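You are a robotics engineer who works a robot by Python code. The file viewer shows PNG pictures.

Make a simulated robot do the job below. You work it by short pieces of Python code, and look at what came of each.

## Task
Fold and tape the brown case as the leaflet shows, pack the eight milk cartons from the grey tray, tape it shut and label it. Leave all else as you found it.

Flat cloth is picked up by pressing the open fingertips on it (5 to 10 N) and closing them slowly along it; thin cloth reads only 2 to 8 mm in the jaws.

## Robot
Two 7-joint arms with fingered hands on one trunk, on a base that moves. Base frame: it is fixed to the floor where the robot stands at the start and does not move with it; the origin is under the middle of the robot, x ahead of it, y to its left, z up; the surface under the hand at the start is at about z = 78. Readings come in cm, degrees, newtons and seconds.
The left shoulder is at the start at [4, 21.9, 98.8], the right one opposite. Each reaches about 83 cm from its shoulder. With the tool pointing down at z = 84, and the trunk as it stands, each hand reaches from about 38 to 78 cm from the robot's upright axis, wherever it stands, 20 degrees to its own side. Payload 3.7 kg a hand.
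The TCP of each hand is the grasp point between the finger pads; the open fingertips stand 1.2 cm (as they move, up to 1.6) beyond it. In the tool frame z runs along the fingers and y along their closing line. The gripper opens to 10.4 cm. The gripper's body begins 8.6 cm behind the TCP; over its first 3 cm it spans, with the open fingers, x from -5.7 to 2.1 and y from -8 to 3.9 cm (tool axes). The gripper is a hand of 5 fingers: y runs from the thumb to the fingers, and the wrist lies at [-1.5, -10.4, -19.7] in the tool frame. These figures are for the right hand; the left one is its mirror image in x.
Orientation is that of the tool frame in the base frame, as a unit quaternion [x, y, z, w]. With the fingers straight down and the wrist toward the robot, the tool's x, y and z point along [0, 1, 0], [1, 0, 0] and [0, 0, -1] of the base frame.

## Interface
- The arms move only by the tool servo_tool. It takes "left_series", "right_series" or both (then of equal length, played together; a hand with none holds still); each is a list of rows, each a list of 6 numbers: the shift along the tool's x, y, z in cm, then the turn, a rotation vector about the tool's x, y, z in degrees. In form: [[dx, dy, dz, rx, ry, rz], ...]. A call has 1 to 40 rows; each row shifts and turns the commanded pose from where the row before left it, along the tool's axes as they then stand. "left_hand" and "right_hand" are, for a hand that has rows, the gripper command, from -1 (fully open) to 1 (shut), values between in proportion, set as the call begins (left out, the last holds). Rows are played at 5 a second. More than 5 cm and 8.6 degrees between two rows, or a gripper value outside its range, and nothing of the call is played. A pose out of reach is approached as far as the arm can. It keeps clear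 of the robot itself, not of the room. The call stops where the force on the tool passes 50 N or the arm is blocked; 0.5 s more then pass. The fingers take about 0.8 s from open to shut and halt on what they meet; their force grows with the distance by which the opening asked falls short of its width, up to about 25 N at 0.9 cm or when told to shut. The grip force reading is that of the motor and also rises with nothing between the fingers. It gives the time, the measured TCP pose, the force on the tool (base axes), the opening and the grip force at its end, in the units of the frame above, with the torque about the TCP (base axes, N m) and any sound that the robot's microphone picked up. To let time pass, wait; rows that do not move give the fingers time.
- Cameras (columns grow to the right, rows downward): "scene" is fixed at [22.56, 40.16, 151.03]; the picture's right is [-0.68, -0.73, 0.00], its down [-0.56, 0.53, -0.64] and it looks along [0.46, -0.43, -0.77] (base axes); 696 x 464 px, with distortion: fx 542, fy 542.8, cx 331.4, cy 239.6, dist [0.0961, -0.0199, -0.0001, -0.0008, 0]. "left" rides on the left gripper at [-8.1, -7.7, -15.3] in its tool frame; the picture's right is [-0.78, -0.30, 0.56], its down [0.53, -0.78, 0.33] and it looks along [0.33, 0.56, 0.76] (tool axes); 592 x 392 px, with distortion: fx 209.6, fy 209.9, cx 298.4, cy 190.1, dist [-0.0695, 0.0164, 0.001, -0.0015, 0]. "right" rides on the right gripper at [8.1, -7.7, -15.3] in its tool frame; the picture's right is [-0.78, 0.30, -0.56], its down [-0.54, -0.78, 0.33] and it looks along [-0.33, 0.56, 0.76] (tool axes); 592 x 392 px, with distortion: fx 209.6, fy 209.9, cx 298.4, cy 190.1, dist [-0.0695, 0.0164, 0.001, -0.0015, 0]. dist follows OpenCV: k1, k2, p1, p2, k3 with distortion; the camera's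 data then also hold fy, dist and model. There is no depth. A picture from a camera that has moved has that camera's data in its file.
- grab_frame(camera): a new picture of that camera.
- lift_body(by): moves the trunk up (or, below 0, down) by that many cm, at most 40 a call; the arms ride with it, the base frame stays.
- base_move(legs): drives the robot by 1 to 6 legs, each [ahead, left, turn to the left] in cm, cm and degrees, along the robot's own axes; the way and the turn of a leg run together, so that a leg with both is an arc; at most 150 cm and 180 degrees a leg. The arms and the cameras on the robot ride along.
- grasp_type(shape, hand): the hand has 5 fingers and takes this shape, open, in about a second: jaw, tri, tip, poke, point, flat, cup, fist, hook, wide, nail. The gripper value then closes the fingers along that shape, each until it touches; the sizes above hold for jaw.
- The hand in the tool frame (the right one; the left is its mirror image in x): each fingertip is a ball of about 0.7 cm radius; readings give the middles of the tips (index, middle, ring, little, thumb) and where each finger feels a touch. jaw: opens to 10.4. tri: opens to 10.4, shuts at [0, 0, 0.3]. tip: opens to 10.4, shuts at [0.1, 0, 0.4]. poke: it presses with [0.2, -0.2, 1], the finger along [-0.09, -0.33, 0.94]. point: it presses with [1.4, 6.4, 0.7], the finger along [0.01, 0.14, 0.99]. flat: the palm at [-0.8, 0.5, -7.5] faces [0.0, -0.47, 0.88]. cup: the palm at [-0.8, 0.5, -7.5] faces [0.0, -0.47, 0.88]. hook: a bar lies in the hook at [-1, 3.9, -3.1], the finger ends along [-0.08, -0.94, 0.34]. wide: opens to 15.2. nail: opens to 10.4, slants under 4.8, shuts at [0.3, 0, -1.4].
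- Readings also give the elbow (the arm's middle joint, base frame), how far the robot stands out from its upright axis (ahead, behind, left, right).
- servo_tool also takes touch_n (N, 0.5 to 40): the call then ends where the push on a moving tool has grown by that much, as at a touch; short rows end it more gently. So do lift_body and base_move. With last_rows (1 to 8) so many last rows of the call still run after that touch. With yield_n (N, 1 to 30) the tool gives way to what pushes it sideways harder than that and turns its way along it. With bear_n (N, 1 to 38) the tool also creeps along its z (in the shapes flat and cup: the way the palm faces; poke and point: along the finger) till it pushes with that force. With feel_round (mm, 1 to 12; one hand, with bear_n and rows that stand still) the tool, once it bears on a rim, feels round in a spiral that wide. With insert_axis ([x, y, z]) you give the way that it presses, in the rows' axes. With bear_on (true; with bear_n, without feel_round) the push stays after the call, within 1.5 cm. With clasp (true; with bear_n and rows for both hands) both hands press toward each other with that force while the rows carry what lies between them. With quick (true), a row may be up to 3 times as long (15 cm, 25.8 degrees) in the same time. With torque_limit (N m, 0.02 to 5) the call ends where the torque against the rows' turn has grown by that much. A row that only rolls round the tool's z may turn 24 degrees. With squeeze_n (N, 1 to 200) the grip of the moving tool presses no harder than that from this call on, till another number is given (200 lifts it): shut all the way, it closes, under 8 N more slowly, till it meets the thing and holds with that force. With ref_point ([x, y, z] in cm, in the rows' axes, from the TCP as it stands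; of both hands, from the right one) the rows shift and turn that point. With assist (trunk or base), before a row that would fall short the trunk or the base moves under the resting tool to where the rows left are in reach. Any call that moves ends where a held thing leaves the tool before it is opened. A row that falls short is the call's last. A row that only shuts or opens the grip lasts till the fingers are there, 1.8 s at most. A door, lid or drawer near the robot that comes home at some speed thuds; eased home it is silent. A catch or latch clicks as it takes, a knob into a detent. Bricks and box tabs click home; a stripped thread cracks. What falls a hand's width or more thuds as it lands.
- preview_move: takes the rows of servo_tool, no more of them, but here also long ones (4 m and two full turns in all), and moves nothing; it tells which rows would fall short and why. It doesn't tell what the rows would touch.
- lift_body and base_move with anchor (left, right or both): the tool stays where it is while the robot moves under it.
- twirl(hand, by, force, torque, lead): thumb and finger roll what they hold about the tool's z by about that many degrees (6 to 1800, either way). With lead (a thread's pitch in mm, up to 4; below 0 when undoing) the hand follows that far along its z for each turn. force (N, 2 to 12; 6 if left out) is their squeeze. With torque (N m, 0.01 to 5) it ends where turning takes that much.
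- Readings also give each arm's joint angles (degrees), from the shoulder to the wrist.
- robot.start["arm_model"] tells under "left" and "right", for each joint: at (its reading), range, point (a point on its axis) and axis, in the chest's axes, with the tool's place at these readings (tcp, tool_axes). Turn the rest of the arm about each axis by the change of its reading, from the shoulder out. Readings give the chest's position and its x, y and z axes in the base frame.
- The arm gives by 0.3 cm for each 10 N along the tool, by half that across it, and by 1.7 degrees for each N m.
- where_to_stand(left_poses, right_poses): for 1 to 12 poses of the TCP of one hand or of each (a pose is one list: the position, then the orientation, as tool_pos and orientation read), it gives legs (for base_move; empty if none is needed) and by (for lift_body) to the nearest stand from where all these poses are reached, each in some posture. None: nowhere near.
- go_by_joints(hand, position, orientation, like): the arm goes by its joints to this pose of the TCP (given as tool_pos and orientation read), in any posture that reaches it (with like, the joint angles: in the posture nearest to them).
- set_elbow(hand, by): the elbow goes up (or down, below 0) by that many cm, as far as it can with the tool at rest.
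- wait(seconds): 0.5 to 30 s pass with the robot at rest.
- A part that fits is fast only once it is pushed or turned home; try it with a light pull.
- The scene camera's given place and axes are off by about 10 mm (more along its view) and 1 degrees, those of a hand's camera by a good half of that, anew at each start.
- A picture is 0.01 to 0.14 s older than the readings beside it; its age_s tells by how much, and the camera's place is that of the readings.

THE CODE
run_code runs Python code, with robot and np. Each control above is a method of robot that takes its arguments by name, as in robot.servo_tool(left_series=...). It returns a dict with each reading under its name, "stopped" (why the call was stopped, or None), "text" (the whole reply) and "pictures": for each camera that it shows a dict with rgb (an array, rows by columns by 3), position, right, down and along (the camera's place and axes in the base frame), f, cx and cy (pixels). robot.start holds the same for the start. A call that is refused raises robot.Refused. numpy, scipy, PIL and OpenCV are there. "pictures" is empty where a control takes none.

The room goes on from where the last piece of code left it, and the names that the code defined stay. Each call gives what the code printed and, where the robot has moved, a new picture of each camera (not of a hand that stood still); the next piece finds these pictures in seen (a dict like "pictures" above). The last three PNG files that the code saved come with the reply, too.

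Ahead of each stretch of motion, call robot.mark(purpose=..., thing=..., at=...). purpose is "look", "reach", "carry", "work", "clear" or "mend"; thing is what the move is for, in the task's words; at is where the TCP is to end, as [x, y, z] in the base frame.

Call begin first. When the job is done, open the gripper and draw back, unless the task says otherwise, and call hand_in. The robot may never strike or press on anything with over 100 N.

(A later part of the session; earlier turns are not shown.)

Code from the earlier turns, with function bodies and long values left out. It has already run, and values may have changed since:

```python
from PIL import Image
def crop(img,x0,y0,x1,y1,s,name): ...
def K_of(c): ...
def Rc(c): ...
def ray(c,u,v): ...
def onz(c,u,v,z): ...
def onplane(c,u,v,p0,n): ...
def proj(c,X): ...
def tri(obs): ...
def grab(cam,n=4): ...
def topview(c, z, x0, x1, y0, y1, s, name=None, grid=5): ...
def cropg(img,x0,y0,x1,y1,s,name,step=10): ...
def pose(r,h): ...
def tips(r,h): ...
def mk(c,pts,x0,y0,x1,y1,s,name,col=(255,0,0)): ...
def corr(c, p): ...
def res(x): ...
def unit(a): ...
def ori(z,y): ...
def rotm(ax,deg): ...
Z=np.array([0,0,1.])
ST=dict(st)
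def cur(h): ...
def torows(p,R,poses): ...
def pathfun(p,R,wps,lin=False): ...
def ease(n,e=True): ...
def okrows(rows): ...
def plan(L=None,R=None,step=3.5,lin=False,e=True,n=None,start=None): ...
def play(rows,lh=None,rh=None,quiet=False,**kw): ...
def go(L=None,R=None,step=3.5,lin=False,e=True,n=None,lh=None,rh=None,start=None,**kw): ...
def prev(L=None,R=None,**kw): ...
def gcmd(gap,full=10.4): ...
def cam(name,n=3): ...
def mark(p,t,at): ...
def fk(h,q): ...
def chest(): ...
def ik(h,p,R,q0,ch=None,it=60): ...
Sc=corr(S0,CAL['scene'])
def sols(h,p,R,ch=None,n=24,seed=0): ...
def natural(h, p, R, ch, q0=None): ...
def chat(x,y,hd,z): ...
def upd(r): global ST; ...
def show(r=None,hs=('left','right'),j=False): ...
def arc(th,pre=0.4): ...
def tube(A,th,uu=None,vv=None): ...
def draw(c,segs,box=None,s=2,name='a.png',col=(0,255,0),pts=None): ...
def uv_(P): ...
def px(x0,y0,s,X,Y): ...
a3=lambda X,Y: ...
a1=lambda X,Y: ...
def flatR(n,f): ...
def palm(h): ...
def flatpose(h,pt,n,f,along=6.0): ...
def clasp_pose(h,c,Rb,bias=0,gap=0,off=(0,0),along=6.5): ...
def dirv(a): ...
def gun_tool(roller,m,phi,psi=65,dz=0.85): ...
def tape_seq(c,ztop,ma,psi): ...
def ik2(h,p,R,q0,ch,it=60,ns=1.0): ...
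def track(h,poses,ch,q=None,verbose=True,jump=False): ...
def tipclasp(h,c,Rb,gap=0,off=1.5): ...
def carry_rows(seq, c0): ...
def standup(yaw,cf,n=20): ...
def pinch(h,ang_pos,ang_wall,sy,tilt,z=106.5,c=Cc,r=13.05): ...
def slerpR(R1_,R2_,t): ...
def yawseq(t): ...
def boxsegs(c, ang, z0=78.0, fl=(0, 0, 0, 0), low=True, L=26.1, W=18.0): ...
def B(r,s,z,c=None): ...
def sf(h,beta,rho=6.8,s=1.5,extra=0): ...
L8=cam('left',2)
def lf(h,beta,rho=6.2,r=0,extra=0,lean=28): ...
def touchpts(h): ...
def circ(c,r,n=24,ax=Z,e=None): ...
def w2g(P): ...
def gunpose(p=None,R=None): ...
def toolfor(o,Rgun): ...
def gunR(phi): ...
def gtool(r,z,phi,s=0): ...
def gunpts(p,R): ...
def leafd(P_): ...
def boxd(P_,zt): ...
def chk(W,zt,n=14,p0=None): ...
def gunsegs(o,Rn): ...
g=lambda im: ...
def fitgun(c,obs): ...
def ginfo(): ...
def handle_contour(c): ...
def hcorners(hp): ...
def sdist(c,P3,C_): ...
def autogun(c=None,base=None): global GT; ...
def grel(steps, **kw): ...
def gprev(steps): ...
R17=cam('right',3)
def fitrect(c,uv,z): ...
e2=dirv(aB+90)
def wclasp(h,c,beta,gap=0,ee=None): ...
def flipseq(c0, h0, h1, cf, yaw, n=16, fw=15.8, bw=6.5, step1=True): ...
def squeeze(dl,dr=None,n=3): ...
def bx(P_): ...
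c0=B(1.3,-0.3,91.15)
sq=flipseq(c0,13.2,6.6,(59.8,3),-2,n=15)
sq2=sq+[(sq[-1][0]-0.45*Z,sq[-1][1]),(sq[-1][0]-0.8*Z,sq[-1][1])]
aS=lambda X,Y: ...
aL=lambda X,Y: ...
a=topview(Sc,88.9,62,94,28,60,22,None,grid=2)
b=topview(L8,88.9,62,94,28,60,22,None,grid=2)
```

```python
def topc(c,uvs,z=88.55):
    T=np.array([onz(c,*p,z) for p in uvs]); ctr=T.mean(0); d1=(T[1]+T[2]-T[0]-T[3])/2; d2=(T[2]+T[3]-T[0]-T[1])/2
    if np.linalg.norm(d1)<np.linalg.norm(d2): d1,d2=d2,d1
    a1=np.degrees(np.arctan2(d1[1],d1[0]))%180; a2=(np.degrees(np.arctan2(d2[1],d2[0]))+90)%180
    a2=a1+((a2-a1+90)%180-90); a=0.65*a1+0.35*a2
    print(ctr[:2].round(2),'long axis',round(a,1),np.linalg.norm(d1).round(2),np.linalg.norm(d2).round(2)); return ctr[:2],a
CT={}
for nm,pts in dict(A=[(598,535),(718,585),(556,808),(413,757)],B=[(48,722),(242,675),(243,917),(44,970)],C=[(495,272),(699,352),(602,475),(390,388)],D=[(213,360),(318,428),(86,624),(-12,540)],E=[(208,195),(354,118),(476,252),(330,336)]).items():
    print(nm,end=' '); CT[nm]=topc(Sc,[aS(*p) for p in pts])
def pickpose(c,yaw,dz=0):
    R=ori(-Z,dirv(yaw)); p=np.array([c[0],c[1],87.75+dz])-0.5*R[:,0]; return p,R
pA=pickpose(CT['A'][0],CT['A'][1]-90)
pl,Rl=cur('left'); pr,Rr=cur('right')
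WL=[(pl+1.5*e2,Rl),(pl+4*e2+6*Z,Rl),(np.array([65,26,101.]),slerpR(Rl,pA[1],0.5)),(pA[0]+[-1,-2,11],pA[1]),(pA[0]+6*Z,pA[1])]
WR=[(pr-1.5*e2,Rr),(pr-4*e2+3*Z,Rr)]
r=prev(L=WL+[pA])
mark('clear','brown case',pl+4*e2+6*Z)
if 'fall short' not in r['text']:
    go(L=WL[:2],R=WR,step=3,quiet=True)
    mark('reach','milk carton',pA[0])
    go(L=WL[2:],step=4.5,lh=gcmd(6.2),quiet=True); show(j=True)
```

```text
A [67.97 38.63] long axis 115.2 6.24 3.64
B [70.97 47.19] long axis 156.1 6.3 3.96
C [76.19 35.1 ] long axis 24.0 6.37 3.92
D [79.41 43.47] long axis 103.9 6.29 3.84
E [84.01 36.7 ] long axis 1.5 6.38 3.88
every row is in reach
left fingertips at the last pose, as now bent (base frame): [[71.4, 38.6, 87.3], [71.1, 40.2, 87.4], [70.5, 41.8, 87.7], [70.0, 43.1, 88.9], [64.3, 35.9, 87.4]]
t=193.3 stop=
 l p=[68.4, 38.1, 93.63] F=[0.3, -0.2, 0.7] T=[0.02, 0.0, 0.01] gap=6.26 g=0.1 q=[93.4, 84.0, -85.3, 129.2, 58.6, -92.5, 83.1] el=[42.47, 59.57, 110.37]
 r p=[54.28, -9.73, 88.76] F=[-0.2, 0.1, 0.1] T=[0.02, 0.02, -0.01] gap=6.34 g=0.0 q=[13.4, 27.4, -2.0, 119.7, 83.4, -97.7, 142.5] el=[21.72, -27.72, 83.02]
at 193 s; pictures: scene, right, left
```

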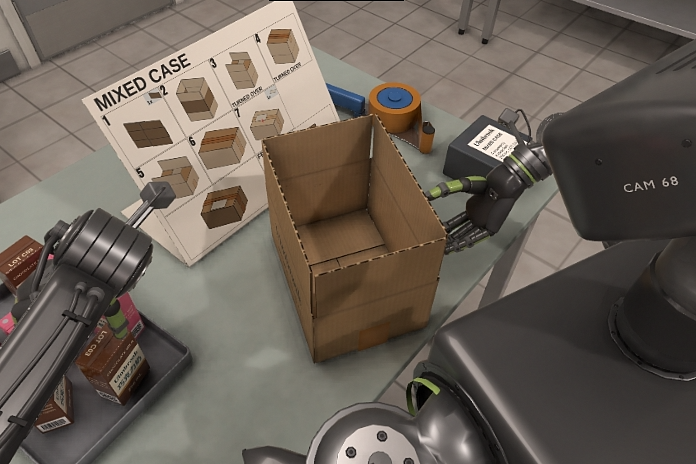

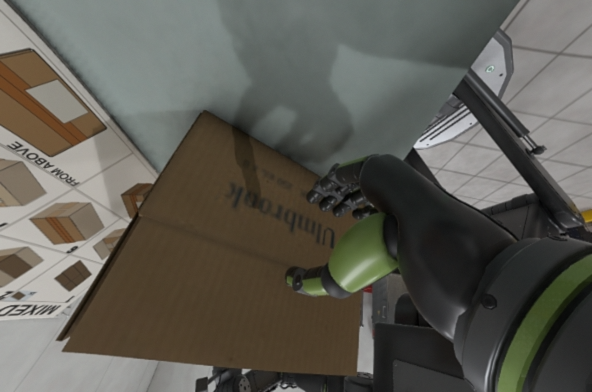

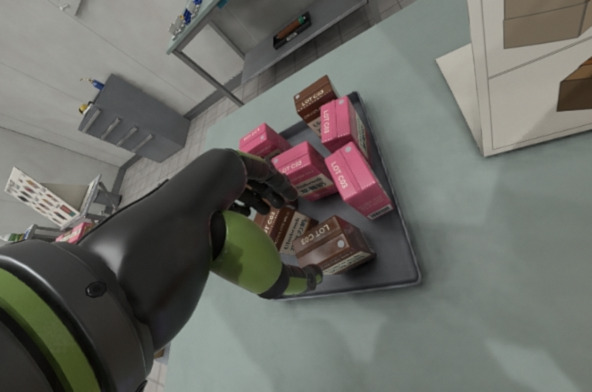

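```python
print(CT); print(pA)
show(j=True)
from PIL import Image
cs=cam('scene',4); cl=cam('left',4); cr=cam('right',4)
Image.fromarray(cs['rgb'].astype(np.uint8)).resize((1392,928),Image.LANCZOS).save('s.png')
Image.fromarray(cl['rgb'].astype(np.uint8)).resize((1184,784),Image.LANCZOS).save('l.png')
Image.fromarray(cr['rgb'].astype(np.uint8)).resize((1184,784),Image.LANCZOS).save('r.png')
```

```text
{'A': (array([67.97262114, 38.62577919]), np.float64(115.1690712207227)), 'B': (array([70.96869472, 47.18624118]), np.float64(156.08346473110635)), 'C': (array([76.18620922, 35.10192998]), np.float64(24.046157267423645)), 'D': (array([79.40747802, 43.46755935]), np.float64(103.89352510625088)), 'E': (array([84.01333458, 36.69694095]), np.float64(1.4594656304836058))}
(array([68.18526653, 38.17325081, 87.75      ]), array([[-0.4252908 ,  0.90505676, -0.        ],
       [ 0.90505676,  0.4252908 , -0.        ],
       [ 0.        ,  0.        , -1.        ]]))
t=193.3 stop=
 l p=[68.4, 38.1, 93.63] F=[0.3, -0.2, 0.7] T=[0.02, 0.0, 0.01] gap=6.26 g=0.1 q=[93.4, 84.0, -85.3, 129.2, 58.6, -92.5, 83.1] el=[42.47, 59.57, 110.37]
 r p=[54.28, -9.73, 88.76] F=[-0.2, 0.1, 0.1] T=[0.02, 0.02, -0.01] gap=6.34 g=0.0 q=[13.4, 27.4, -2.0, 119.7, 83.4, -97.7, 142.5] el=[21.72, -27.72, 83.02]
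at 193 s; pictures: s.png, l.png, r.png
```

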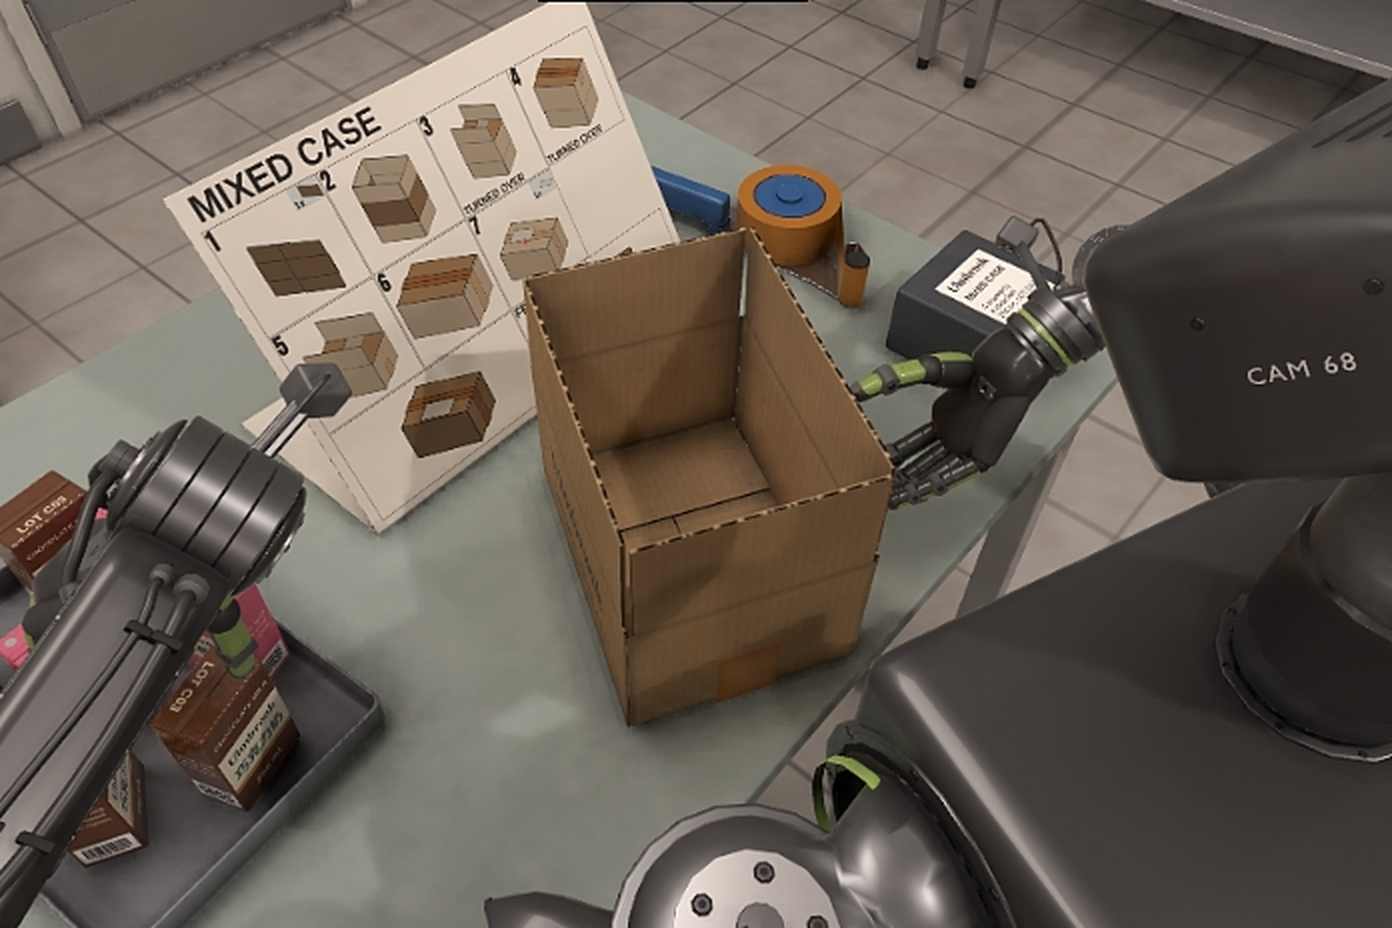

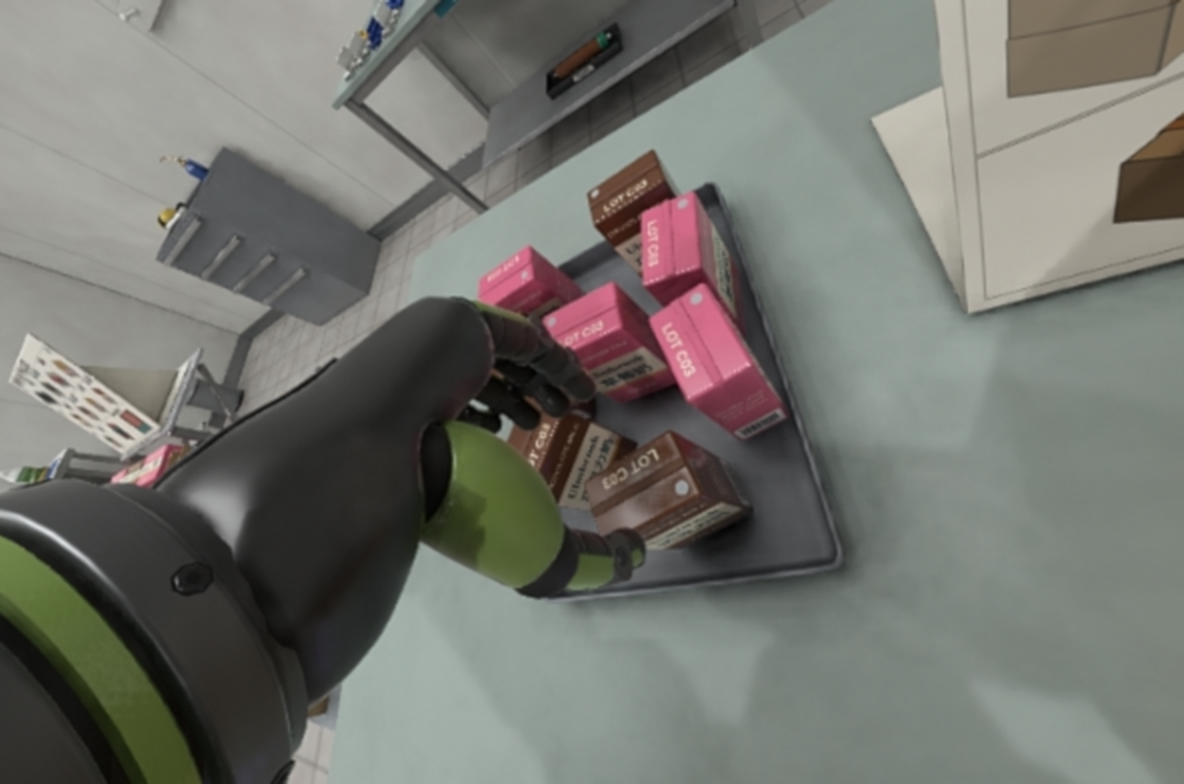

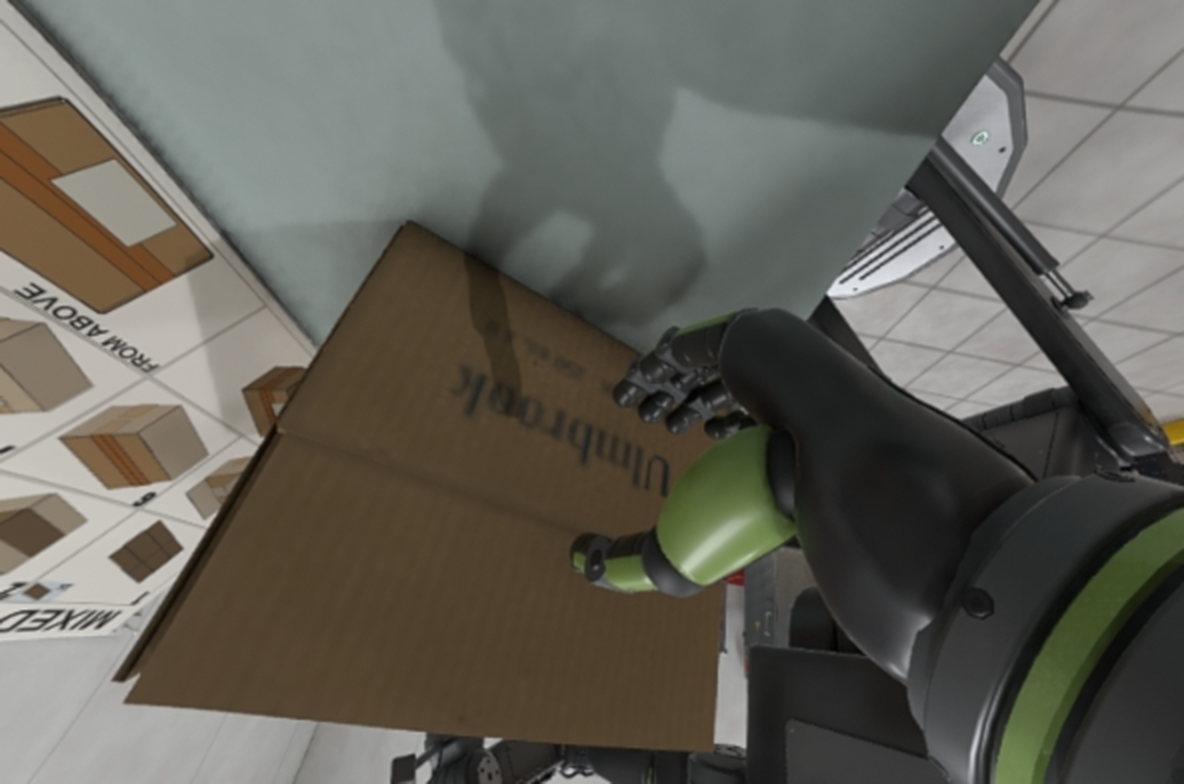

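```python
ctr,ang=fitrect(cs,[(314.5,275.5),(445.5,238.5),(373,114),(263,140.5)],100.0)
ctr,ang=fitrect(cs,[(313,275.5),(446,238),(374,114),(262,140.5)],100.0)
cropg(cs['rgb'],240,100,470,380,4,'a.png')
draw(cs,boxsegs(ctr,ang,low=False),(240,100,470,380),4,'b.png');
draw(cr,boxsegs(ctr,ang,low=False),None,2,'c.png');
```

```text
centre [ 59.9    3.09 100.  ] L,W 26.11 17.51 ang -24.8 67.5
centre [ 59.93   3.09 100.  ] L,W 26.05 17.78 ang -24.9 67.4
at 193 s; pictures: a.png, b.png, c.png
```

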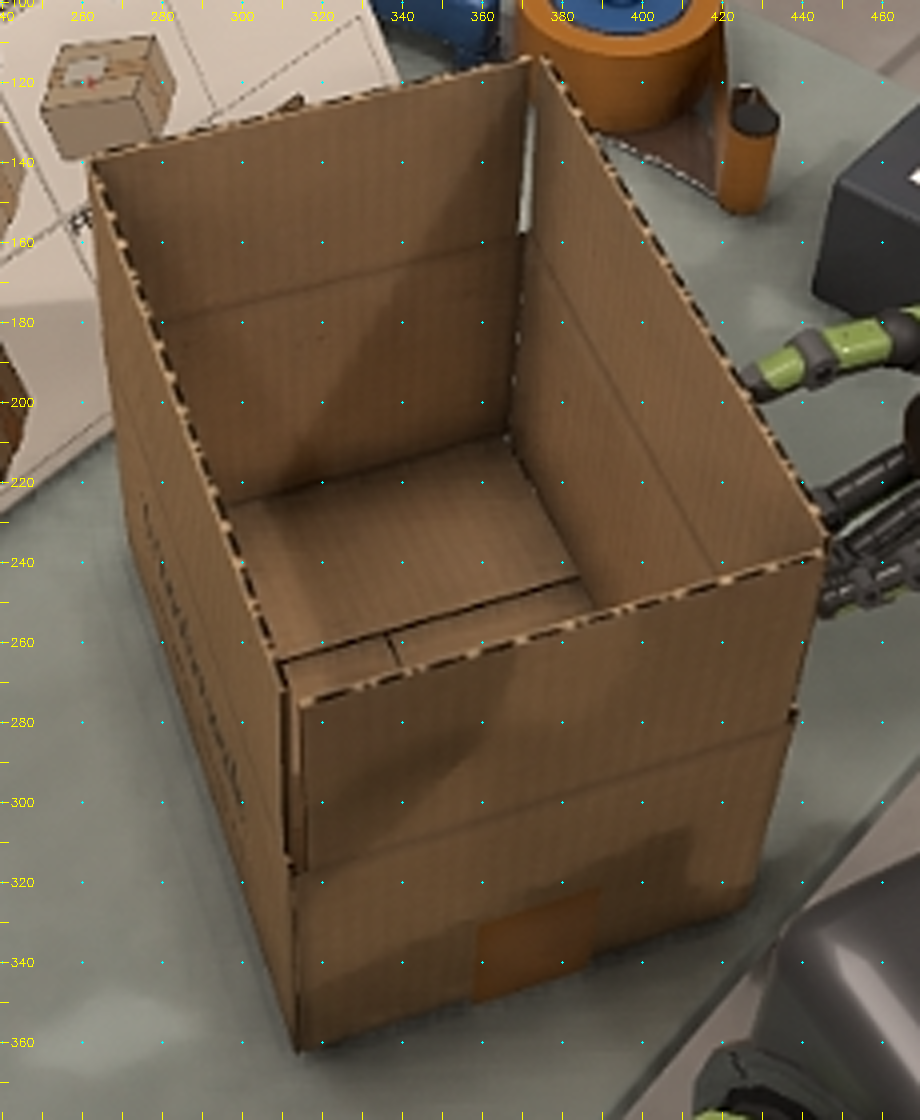

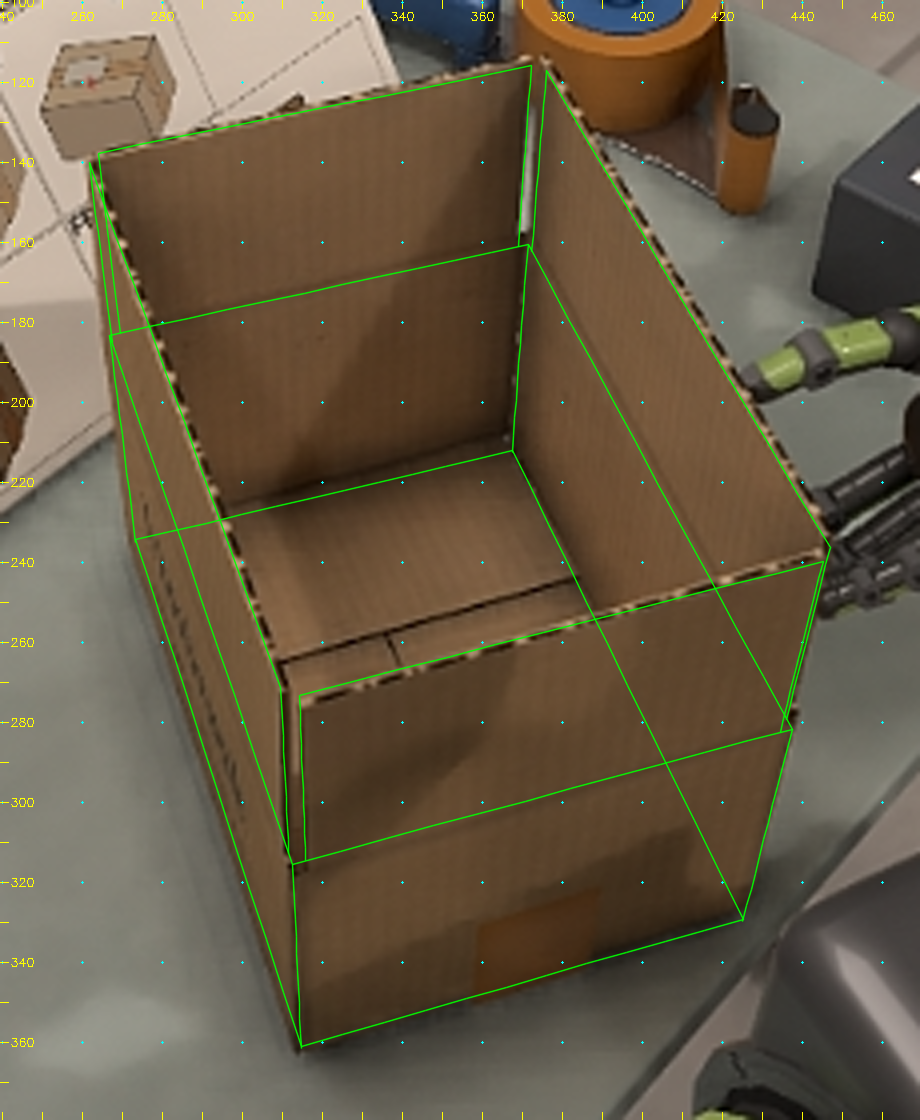

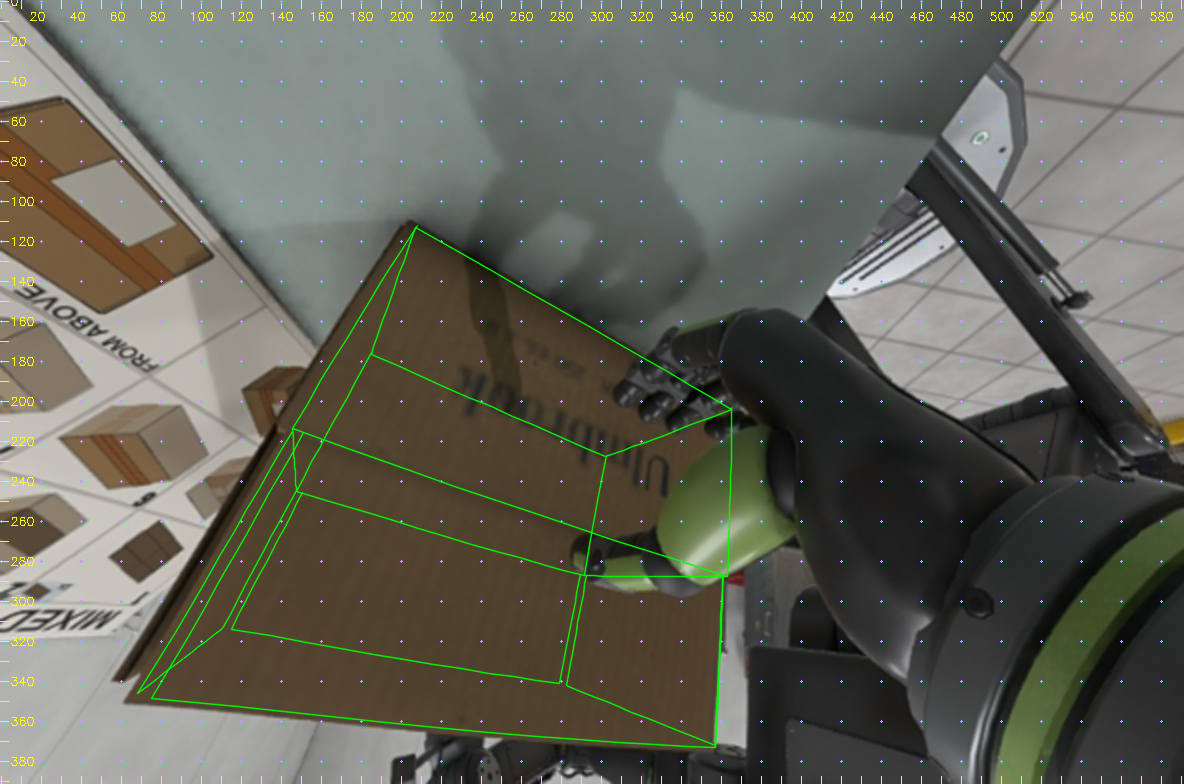

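```python
cB=np.array([59.95,3.05]); aB=-24.9; e1=dirv(aB); e2=dirv(aB+90)
ZH=90.7; ZL=90.9; ZT=91.0
def cartsegs(c,a,z0=78.25,h=10.3):
    u=dirv(a)*3.15; v=dirv(a+90)*2.0; c=np.array([c[0],c[1],0.]); co=[c+u+v,c-u+v,c-u-v,c+u-v]; s=[]
    for i in range(4):
        s+=[(co[i]+(z0+h)*Z,co[(i+1)%4]+(z0+h)*Z),(co[i]+z0*Z,co[i]+(z0+h)*Z)]
    return s
CT['F']=(np.array([90.3,40.5]),102.);CT['G']=(np.array([78.6,50.8]),5.);CT['H']=(np.array([85.5,52.]),103.)
draw(cl,sum([cartsegs(*CT[k]) for k in CT],[]),(220,60,430,300),4,'a.png');
cropg(cl['rgb'],220,60,430,300,4,'b.png');
```

```text
at 193 s; pictures: a.png, b.png
```

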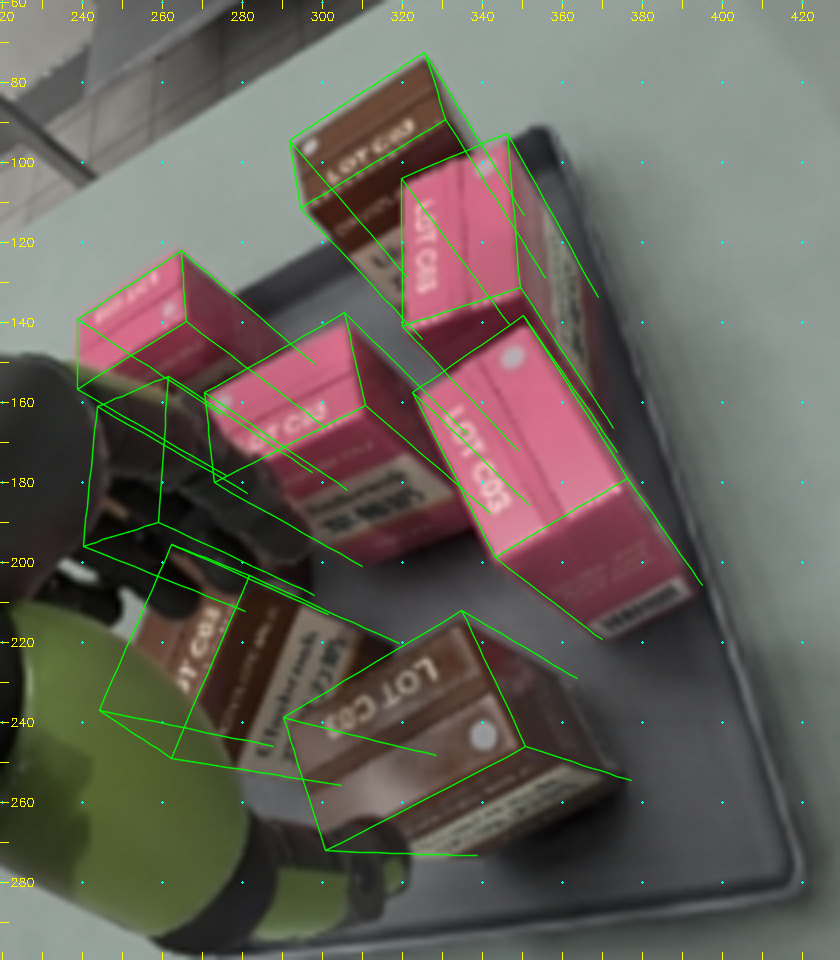

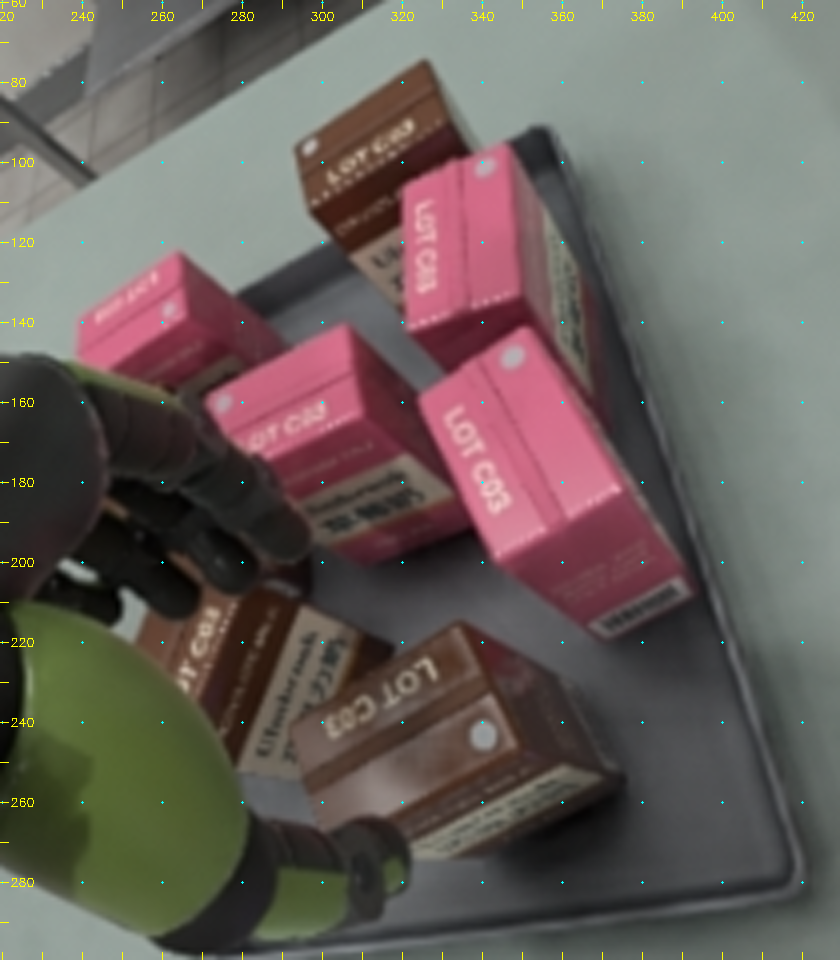

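```python
mark('reach','milk carton',pA[0])
go(L=[pA],step=2.5,quiet=True)
r=upd(robot.servo_tool(left_series=[[0]*6],left_hand=gcmd(2.8),squeeze_n=10)); show(r,['left'])
print(ST['left_fingertips'])
```

```text
t=195.8 stop=
 l p=[68.1, 38.27, 87.77] F=[1.1, 0.4, -0.4] T=[0.02, 0.02, 0.0] gap=3.59 g=10.4 touch=[[-0.65, 1.89, 0.33], [1.14, 1.91, 0.38], [2.81, 1.75, 0.02], None, [0.0, -2.05, 0.3]]
  left_mean force: [-0.03, -0.09, 0.09]
  right_mean force: [-0.16, 0.02, 0.19]
[[-0.55, 2.33, 0.39], [1.14, 2.44, 0.42], [2.83, 2.45, -0.09], [4.25, 2.08, -1.21], [-0.12, -2.59, 0.3]]
at 196 s; pictures: scene, left
```

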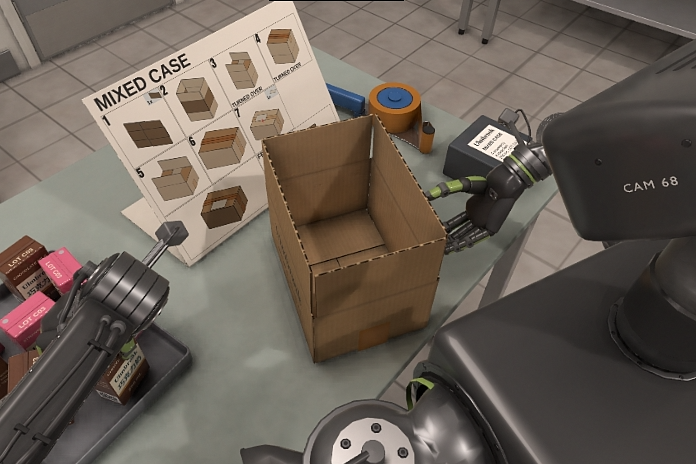

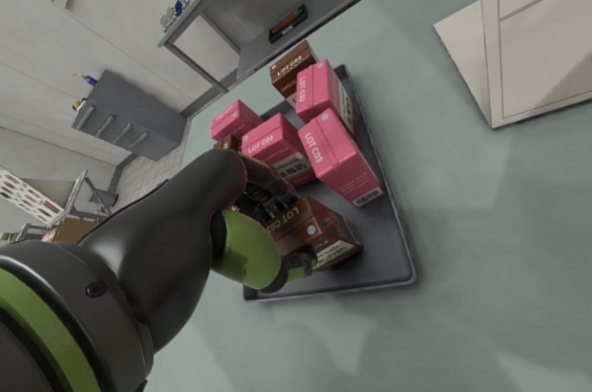

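```python
def placepose(rc,s,lean,zf=78.6,up=0,yaw=1.5,roll=0):
    Ry=rotm(Z,yaw); a1=Ry@e1; a2=Ry@e2
    Rl=rotm(a1,-roll)@rotm(a2,-lean); R=Rl@ori(-Z,a1)
    piv=B(rc-0.04*s,s,zf)-2.0*a1
    return piv+Rl@(2.05*a1+9.5*Z-0.5*a2)+up*Z,R
def carryway(rc,s,lean,zf=78.6,lift=6,stop=4):
    p0,R0=cur('left'); pt,Rt=placepose(rc,s,lean,zf)
    r_,s_,_=bx(pt); rin=min(r_,6.0) if r_>0 else max(r_,-5.0)
    pin=B(rin,11.5,112.3)
    w=[(p0+lift*Z,R0),(p0*0.6+pin*0.4+(107.5-(p0[2]*0.6+pin[2]*0.4))*Z,slerpR(R0,Rt,0.45)),(pin,slerpR(R0,Rt,0.85)),(B(rin,s_*0.7+1.5,110.0),Rt),(B(0.5*(rin+r_),s_,102),Rt),(pt+stop*Z,Rt)]
    return w
w=carryway(10.0,-3.7,12)
track('left',w,chest()); prev(L=w)
pt,Rt=placepose(10,-3.7,12); print(bx(pt), bx(pt+Rt@np.array([-8.1,-7.7,-15.3])), bx(pt+Rt@np.array([1.5,-10.4,-19.7])))
print(leafd(np.array([pt+Rt@np.array([x,y,z])+dz*Z for x in(-2,5) for y in (4,6) for z in(0,-5,-10) for dz in (0,10,20)])))
```

```text
(R1_, R2_, t)
l [68. 38. 94.] [ 87.  84. -79. 129.  58. -93.  83.] 0.0 el [ 42.  60. 110.] wr [ 58.  35. 114.]
l [ 69.  27. 108.] [ 106.   67.  -73.  124.   72. -100.   70.] 0.0 el [ 50.  54. 114.] wr [ 57.  29. 126.]
l [ 70.  11. 112.] [114.  42. -79. 112.  73. -91.  67.] 0.0 el [ 56.  44. 120.] wr [ 57.  16. 130.]
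l [ 65.  -1. 110.] [116.  25. -85. 111.  70. -87.  79.] 0.0 el [ 58.  35. 123.] wr [ 52.   6. 127.]
l [ 65.  -4. 102.] [110.  20. -92. 113.  60. -84.  88.] 0.0 el [ 59.  32. 120.] wr [ 52.   3. 119.]
l [66. -4. 92.] [ 97.  19. -98. 113.  44. -81.  93.] 0.0 el [ 61.  31. 113.] wr [ 53.   3. 109.]
every row is in reach
left fingertips at the last pose, as now bent (base frame): [[67.4, -5.9, 92.4], [68.1, -4.3, 92.4], [68.7, -2.7, 92.8], [68.8, -1.1, 93.9], [63.2, -3.4, 91.4]]
[ 8.19 -4.25 88.32] [ -2.31 -12.63 101.68] [ -6.11  -3.13 105.43]
13.421127745528853
at 196 s; pictures: scene
```

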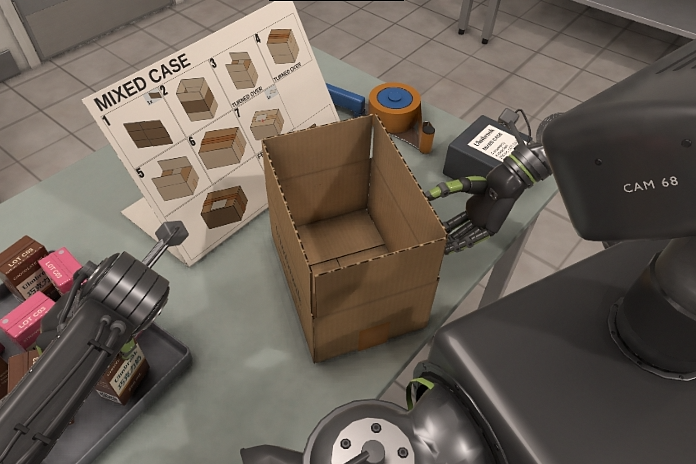

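```python
mark('carry','milk carton',pt)
go(L=w,step=4.0); show(j=True,hs=['left'])
cs=cam('scene',3); cl=cam('left',3)
def heldsegs(h='left',off=(0.5,-0.05,-0.8)):
    p,R=cur(h); co=[np.array([off[0]+a,off[1]+b,off[2]]) for a,b in((3.1,1.95),(-3.1,1.95),(-3.1,-1.95),(3.1,-1.95))]; s=[]; dn=np.array([0,0,10.3])
    for i in range(4): s+=[(p+R@co[i],p+R@co[(i+1)%4]),(p+R@co[i],p+R@(co[i]+dn)),(p+R@(co[i]+dn),p+R@(co[(i+1)%4]+dn))]
    return s
draw(cl,heldsegs()+boxsegs(cB,aB,low=False),None,2,'a.png'); cropg(cs['rgb'],200,60,500,380,3,'b.png');
```

```text
t=200.8 stop=
 l p=[65.64, -4.4, 92.2] F=[0.1, -0.2, -1.8] T=[-0.03, 0.03, -0.01] gap=3.2 g=9.9 touch=[[-0.56, 1.91, 0.47], [1.08, 1.85, 0.45], [2.78, 1.74, 0.06], None, [-0.01, -2.16, 0.24]]
t=200.8 stop=
 l p=[65.64, -4.4, 92.2] F=[0.1, -0.2, -1.8] T=[-0.03, 0.03, -0.01] gap=3.2 g=9.9 touch=[[-0.56, 1.91, 0.47], [1.08, 1.85, 0.45], [2.78, 1.74, 0.06], None, [-0.01, -2.16, 0.24]] q=[92.8, 19.6, -93.4, 114.0, 42.0, -85.0, 90.0] el=[60.77, 31.04, 111.1]
at 201 s; pictures: scene, left, a.png, b.png
```

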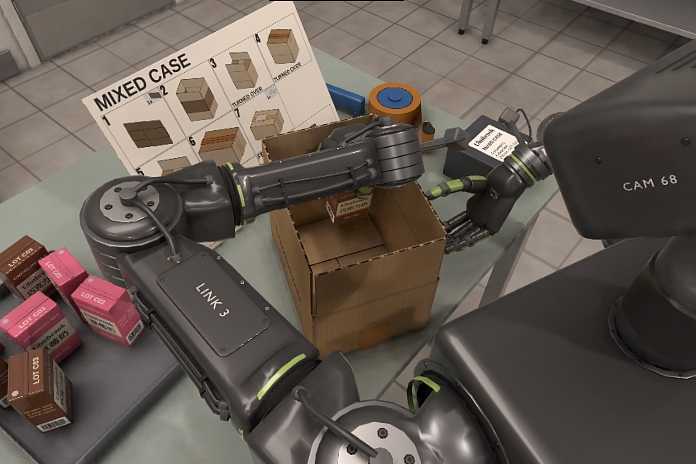

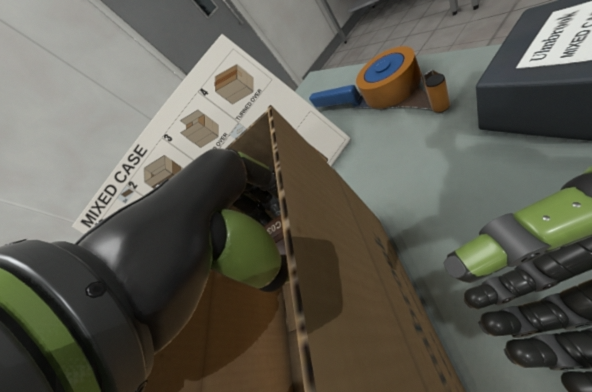

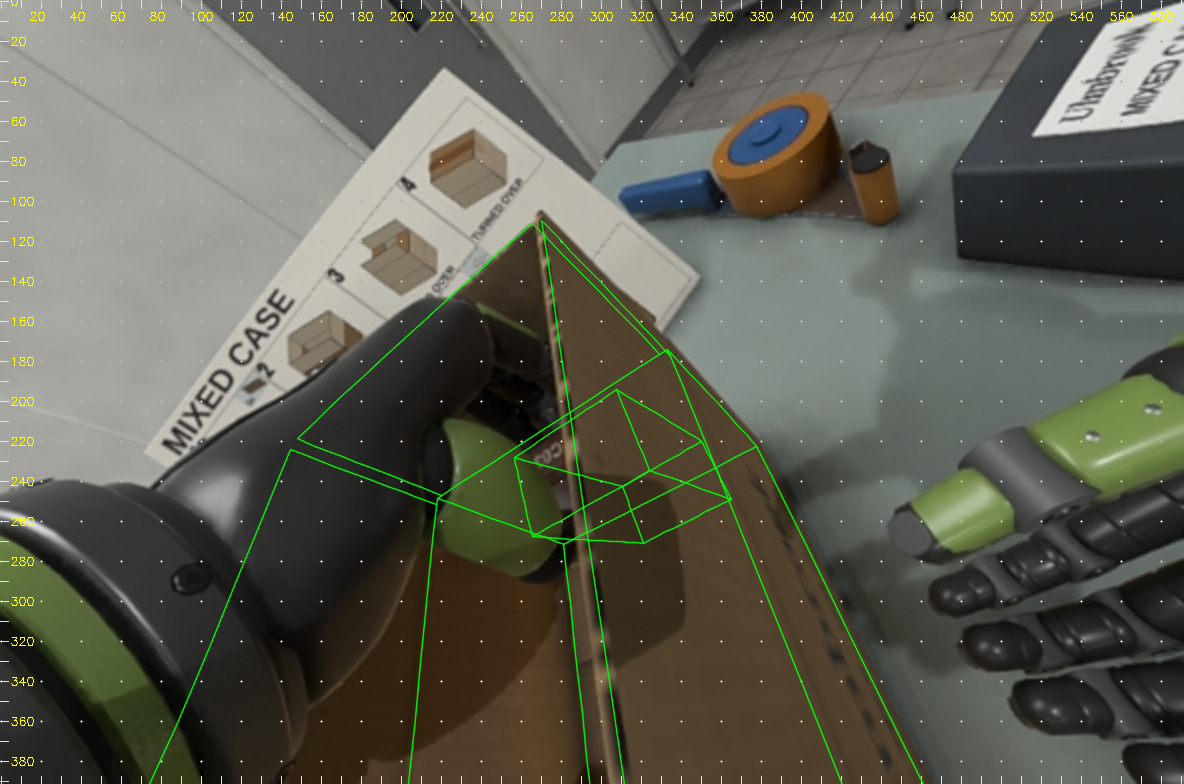

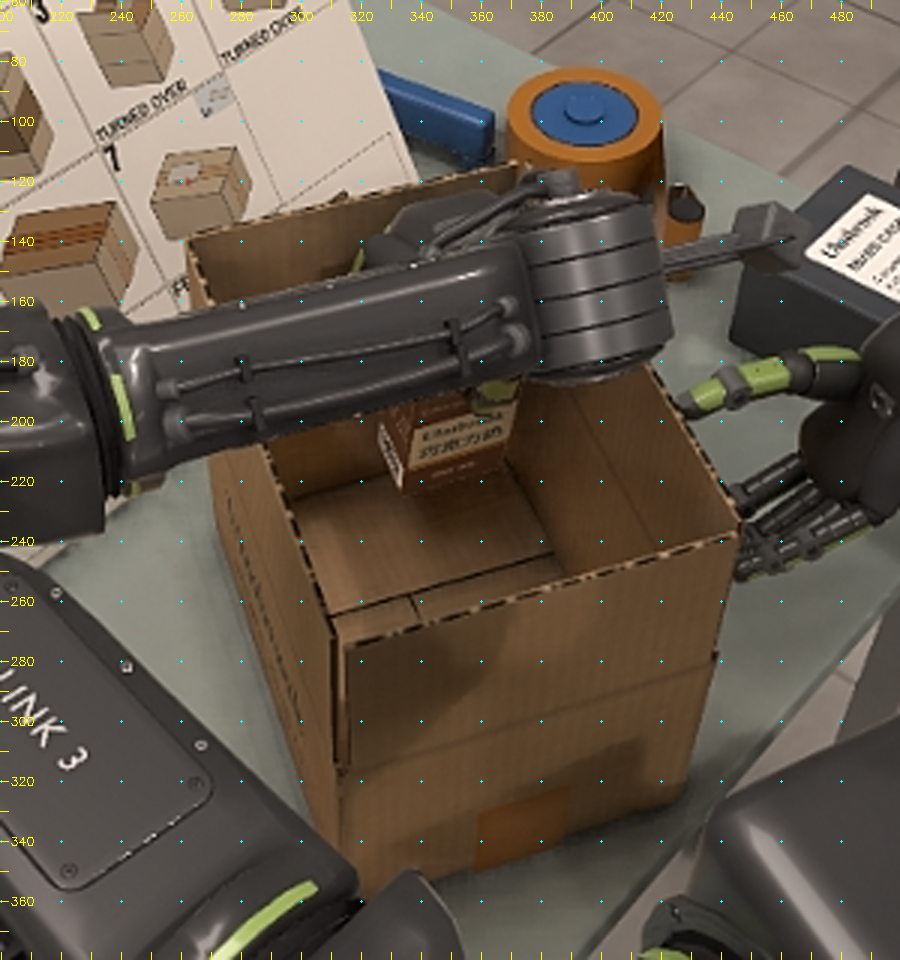

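```python
draw(cs,heldsegs(),(300,160,400,250),8,'a.png'); print(ST['left_fingertips'])
```

```text
[[-0.5, 2.37, 0.4], [1.16, 2.3, 0.44], [2.9, 2.24, -0.02], [4.21, 2.02, -1.23], [-0.02, -2.7, 0.3]]
at 201 s; pictures: a.png
```

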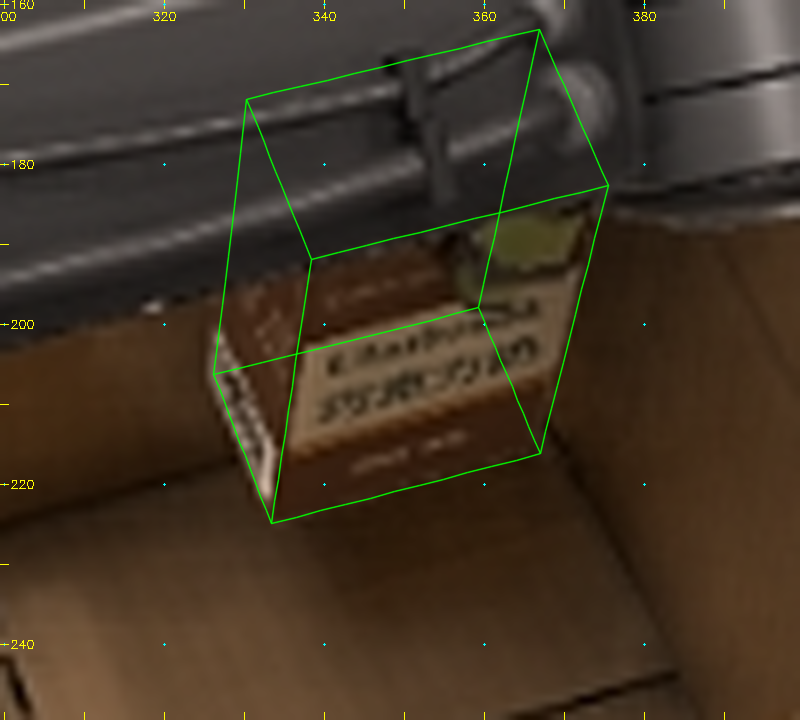

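```python
r=go(L=[(pt-0.6*Z,Rt)],step=0.6,e=False,touch_n=3.0,quiet=True); show(r,['left']); print(bx(cur('left')[0]),bx(pt))
```

```text
t=203.2 stop=stopped in row 8 (left hand): the force on the tool changed by as much as was asked; the commanded pose now li
 l p=[65.47, -4.21, 88.44] F=[-0.7, -0.9, -2.3] T=[0.04, 0.03, 0.02] gap=3.37 g=9.8 touch=[[-0.54, 1.78, 0.42], [1.07, 1.88, 0.29], [2.7, 1.71, -0.08], None, [-0.05, -2.24, 0.26]]
[ 8.06 -4.26 88.44] [ 8.19 -4.25 88.32]
at 203 s; pictures: scene, left
```

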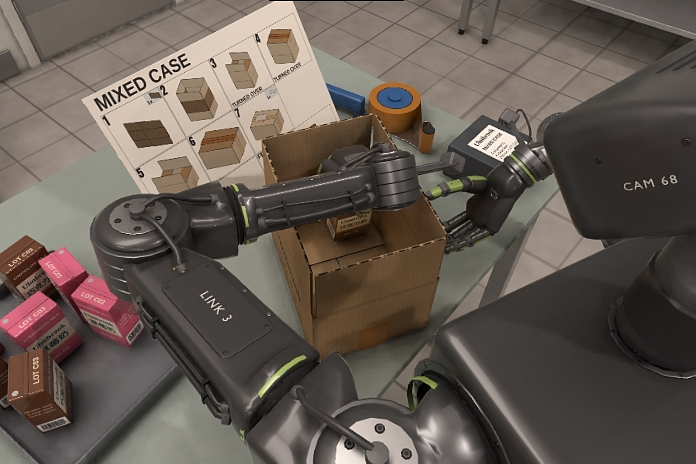

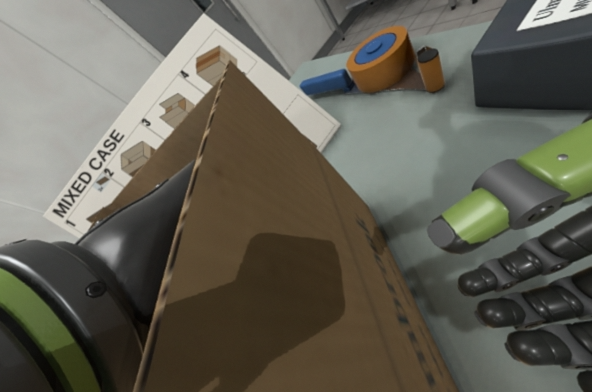

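```python
def backway(k,yaw,hover=0):
    p0,R0=cur('left'); pp,Rp=pickpose(CT[k][0],yaw); r_,s_,_=bx(p0); rin=min(r_,6.0) if r_>0 else max(r_,-5.0)
    pout=B(rin,11,104.5)
    w=[(p0-3.0*R0[:,2]*0.5+1.5*Z,R0),(B(0.5*(r_+rin),s_*0.8+0.3,100.5),R0),(pout,slerpR(R0,Rp,0.15)),(pout*0.3+pp*0.7+(101-(pout[2]*0.3+pp[2]*0.7))*Z,slerpR(R0,Rp,0.75)),(pp+4.5*Z,Rp)]
    if hover<4.5: w.append((pp+hover*Z,Rp))
    return w
for k,yaw in(('B',-114),('B',66),('C',-66)):
    w=backway(k,yaw); print(k,yaw); track('left',w,chest()); prev(L=w)
```

```text
B -114
l [65. -4. 91.] [ 90.  20. -92. 115.  40. -86.  90.] 0.0 el [ 61.  31. 110.] wr [ 53.   3. 109.]
l [ 65.  -3. 100.] [102.  22. -87. 116.  55. -88.  86.] 0.0 el [ 60.  33. 116.] wr [ 52.   4. 118.]
l [ 70.  11. 104.] [102.  52. -80. 119.  71. -72.  49.] 0.0 el [ 55.  48. 115.] wr [ 60.  20. 122.]
l [ 70.  36. 101.] [ 86.  77. -65.  87. 123. -90. -60.] 0.0 el [ 46.  57. 110.] wr [ 72.  48. 120.]
l [71. 47. 92.] [  80.   74.  -71.   65.  120. -107. -101.] 0.0 el [ 47.  57. 109.] wr [ 76.  56. 112.]
l [71. 47. 88.] [  73.   74.  -71.   65.  120. -102. -105.] 0.0 el [ 47.  57. 107.] wr [ 76.  56. 107.]
every row is in reach
left fingertips at the last pose, as now bent (base frame): [[69.3, 45.5, 87.4], [70.7, 44.8, 87.5], [72.2, 44.1, 87.8], [73.7, 43.8, 89.0], [71.8, 49.8, 87.5]]
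B 66
l [65. -4. 91.] [ 90.  20. -92. 115.  40. -86.  90.] 0.0 el [ 61.  31. 110.] wr [ 53.   3. 109.]
l [ 65.  -3. 100.] [102.  22. -87. 116.  55. -88.  86.] 0.0 el [ 60.  33. 116.] wr [ 52.   4. 118.]
l [ 70.  11. 104.] [109.  43. -87. 120.  63. -89.  82.] 0.0 el [ 57.  44. 118.] wr [ 57.  15. 122.]
l [ 71.  36. 101.] [ 117.   70. -100.  120.   66. -108.  101.] 0.0 el [ 48.  55. 115.] wr [ 61.  30. 120.]
l [71. 47. 92.] [ 102.   80.  -99.  112.   58. -105.  108.] 0.0 el [ 45.  58. 111.] wr [ 66.  38. 112.]
l [71. 47. 88.] [  90.   80.  -95.  112.   54. -100.  112.] 0.0 el [ 45.  58. 110.] wr [ 66.  38. 107.]
every row is in reach
left fingertips at the last pose, as now bent (base frame): [[73.0, 48.8, 87.3], [71.6, 49.4, 87.4], [70.1, 50.1, 87.7], [68.6, 50.5, 88.9], [70.5, 44.5, 87.4]]
C -66
l [65. -4. 91.] [ 90.  20. -92. 115.  40. -86.  90.] 0.0 el [ 61.  31. 110.] wr [ 53.   3. 109.]
l [ 65.  -3. 100.] [102.  22. -87. 116.  55. -88.  86.] 0.0 el [ 60.  33. 116.] wr [ 52.   4. 118.]
l [ 70.  11. 104.] [104.  50. -81. 120.  68. -77.  58.] 0.0 el [ 56.  47. 115.] wr [ 59.  18. 122.]
l [ 74.  28. 101.] [ 93.  73. -74. 102. 101. -69. -10.] 0.0 el [ 48.  56. 111.] wr [ 69.  38. 120.]
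l [76. 35. 92.] [ 78.  76. -71.  90. 110. -68. -41.] 0.0 el [ 46.  57. 108.] wr [ 73.  45. 112.]
l [76. 35. 88.] [ 69.  75. -68.  90. 109. -63. -43.] 0.0 el [ 46.  57. 107.] wr [ 73.  45. 107.]
every row is in reach
left fingertips at the last pose, as now bent (base frame): [[76.3, 32.5, 87.4], [77.7, 33.1, 87.5], [79.3, 33.8, 87.8], [80.5, 34.7, 89.0], [74.8, 37.3, 87.5]]
at 203 s; pictures: scene
```

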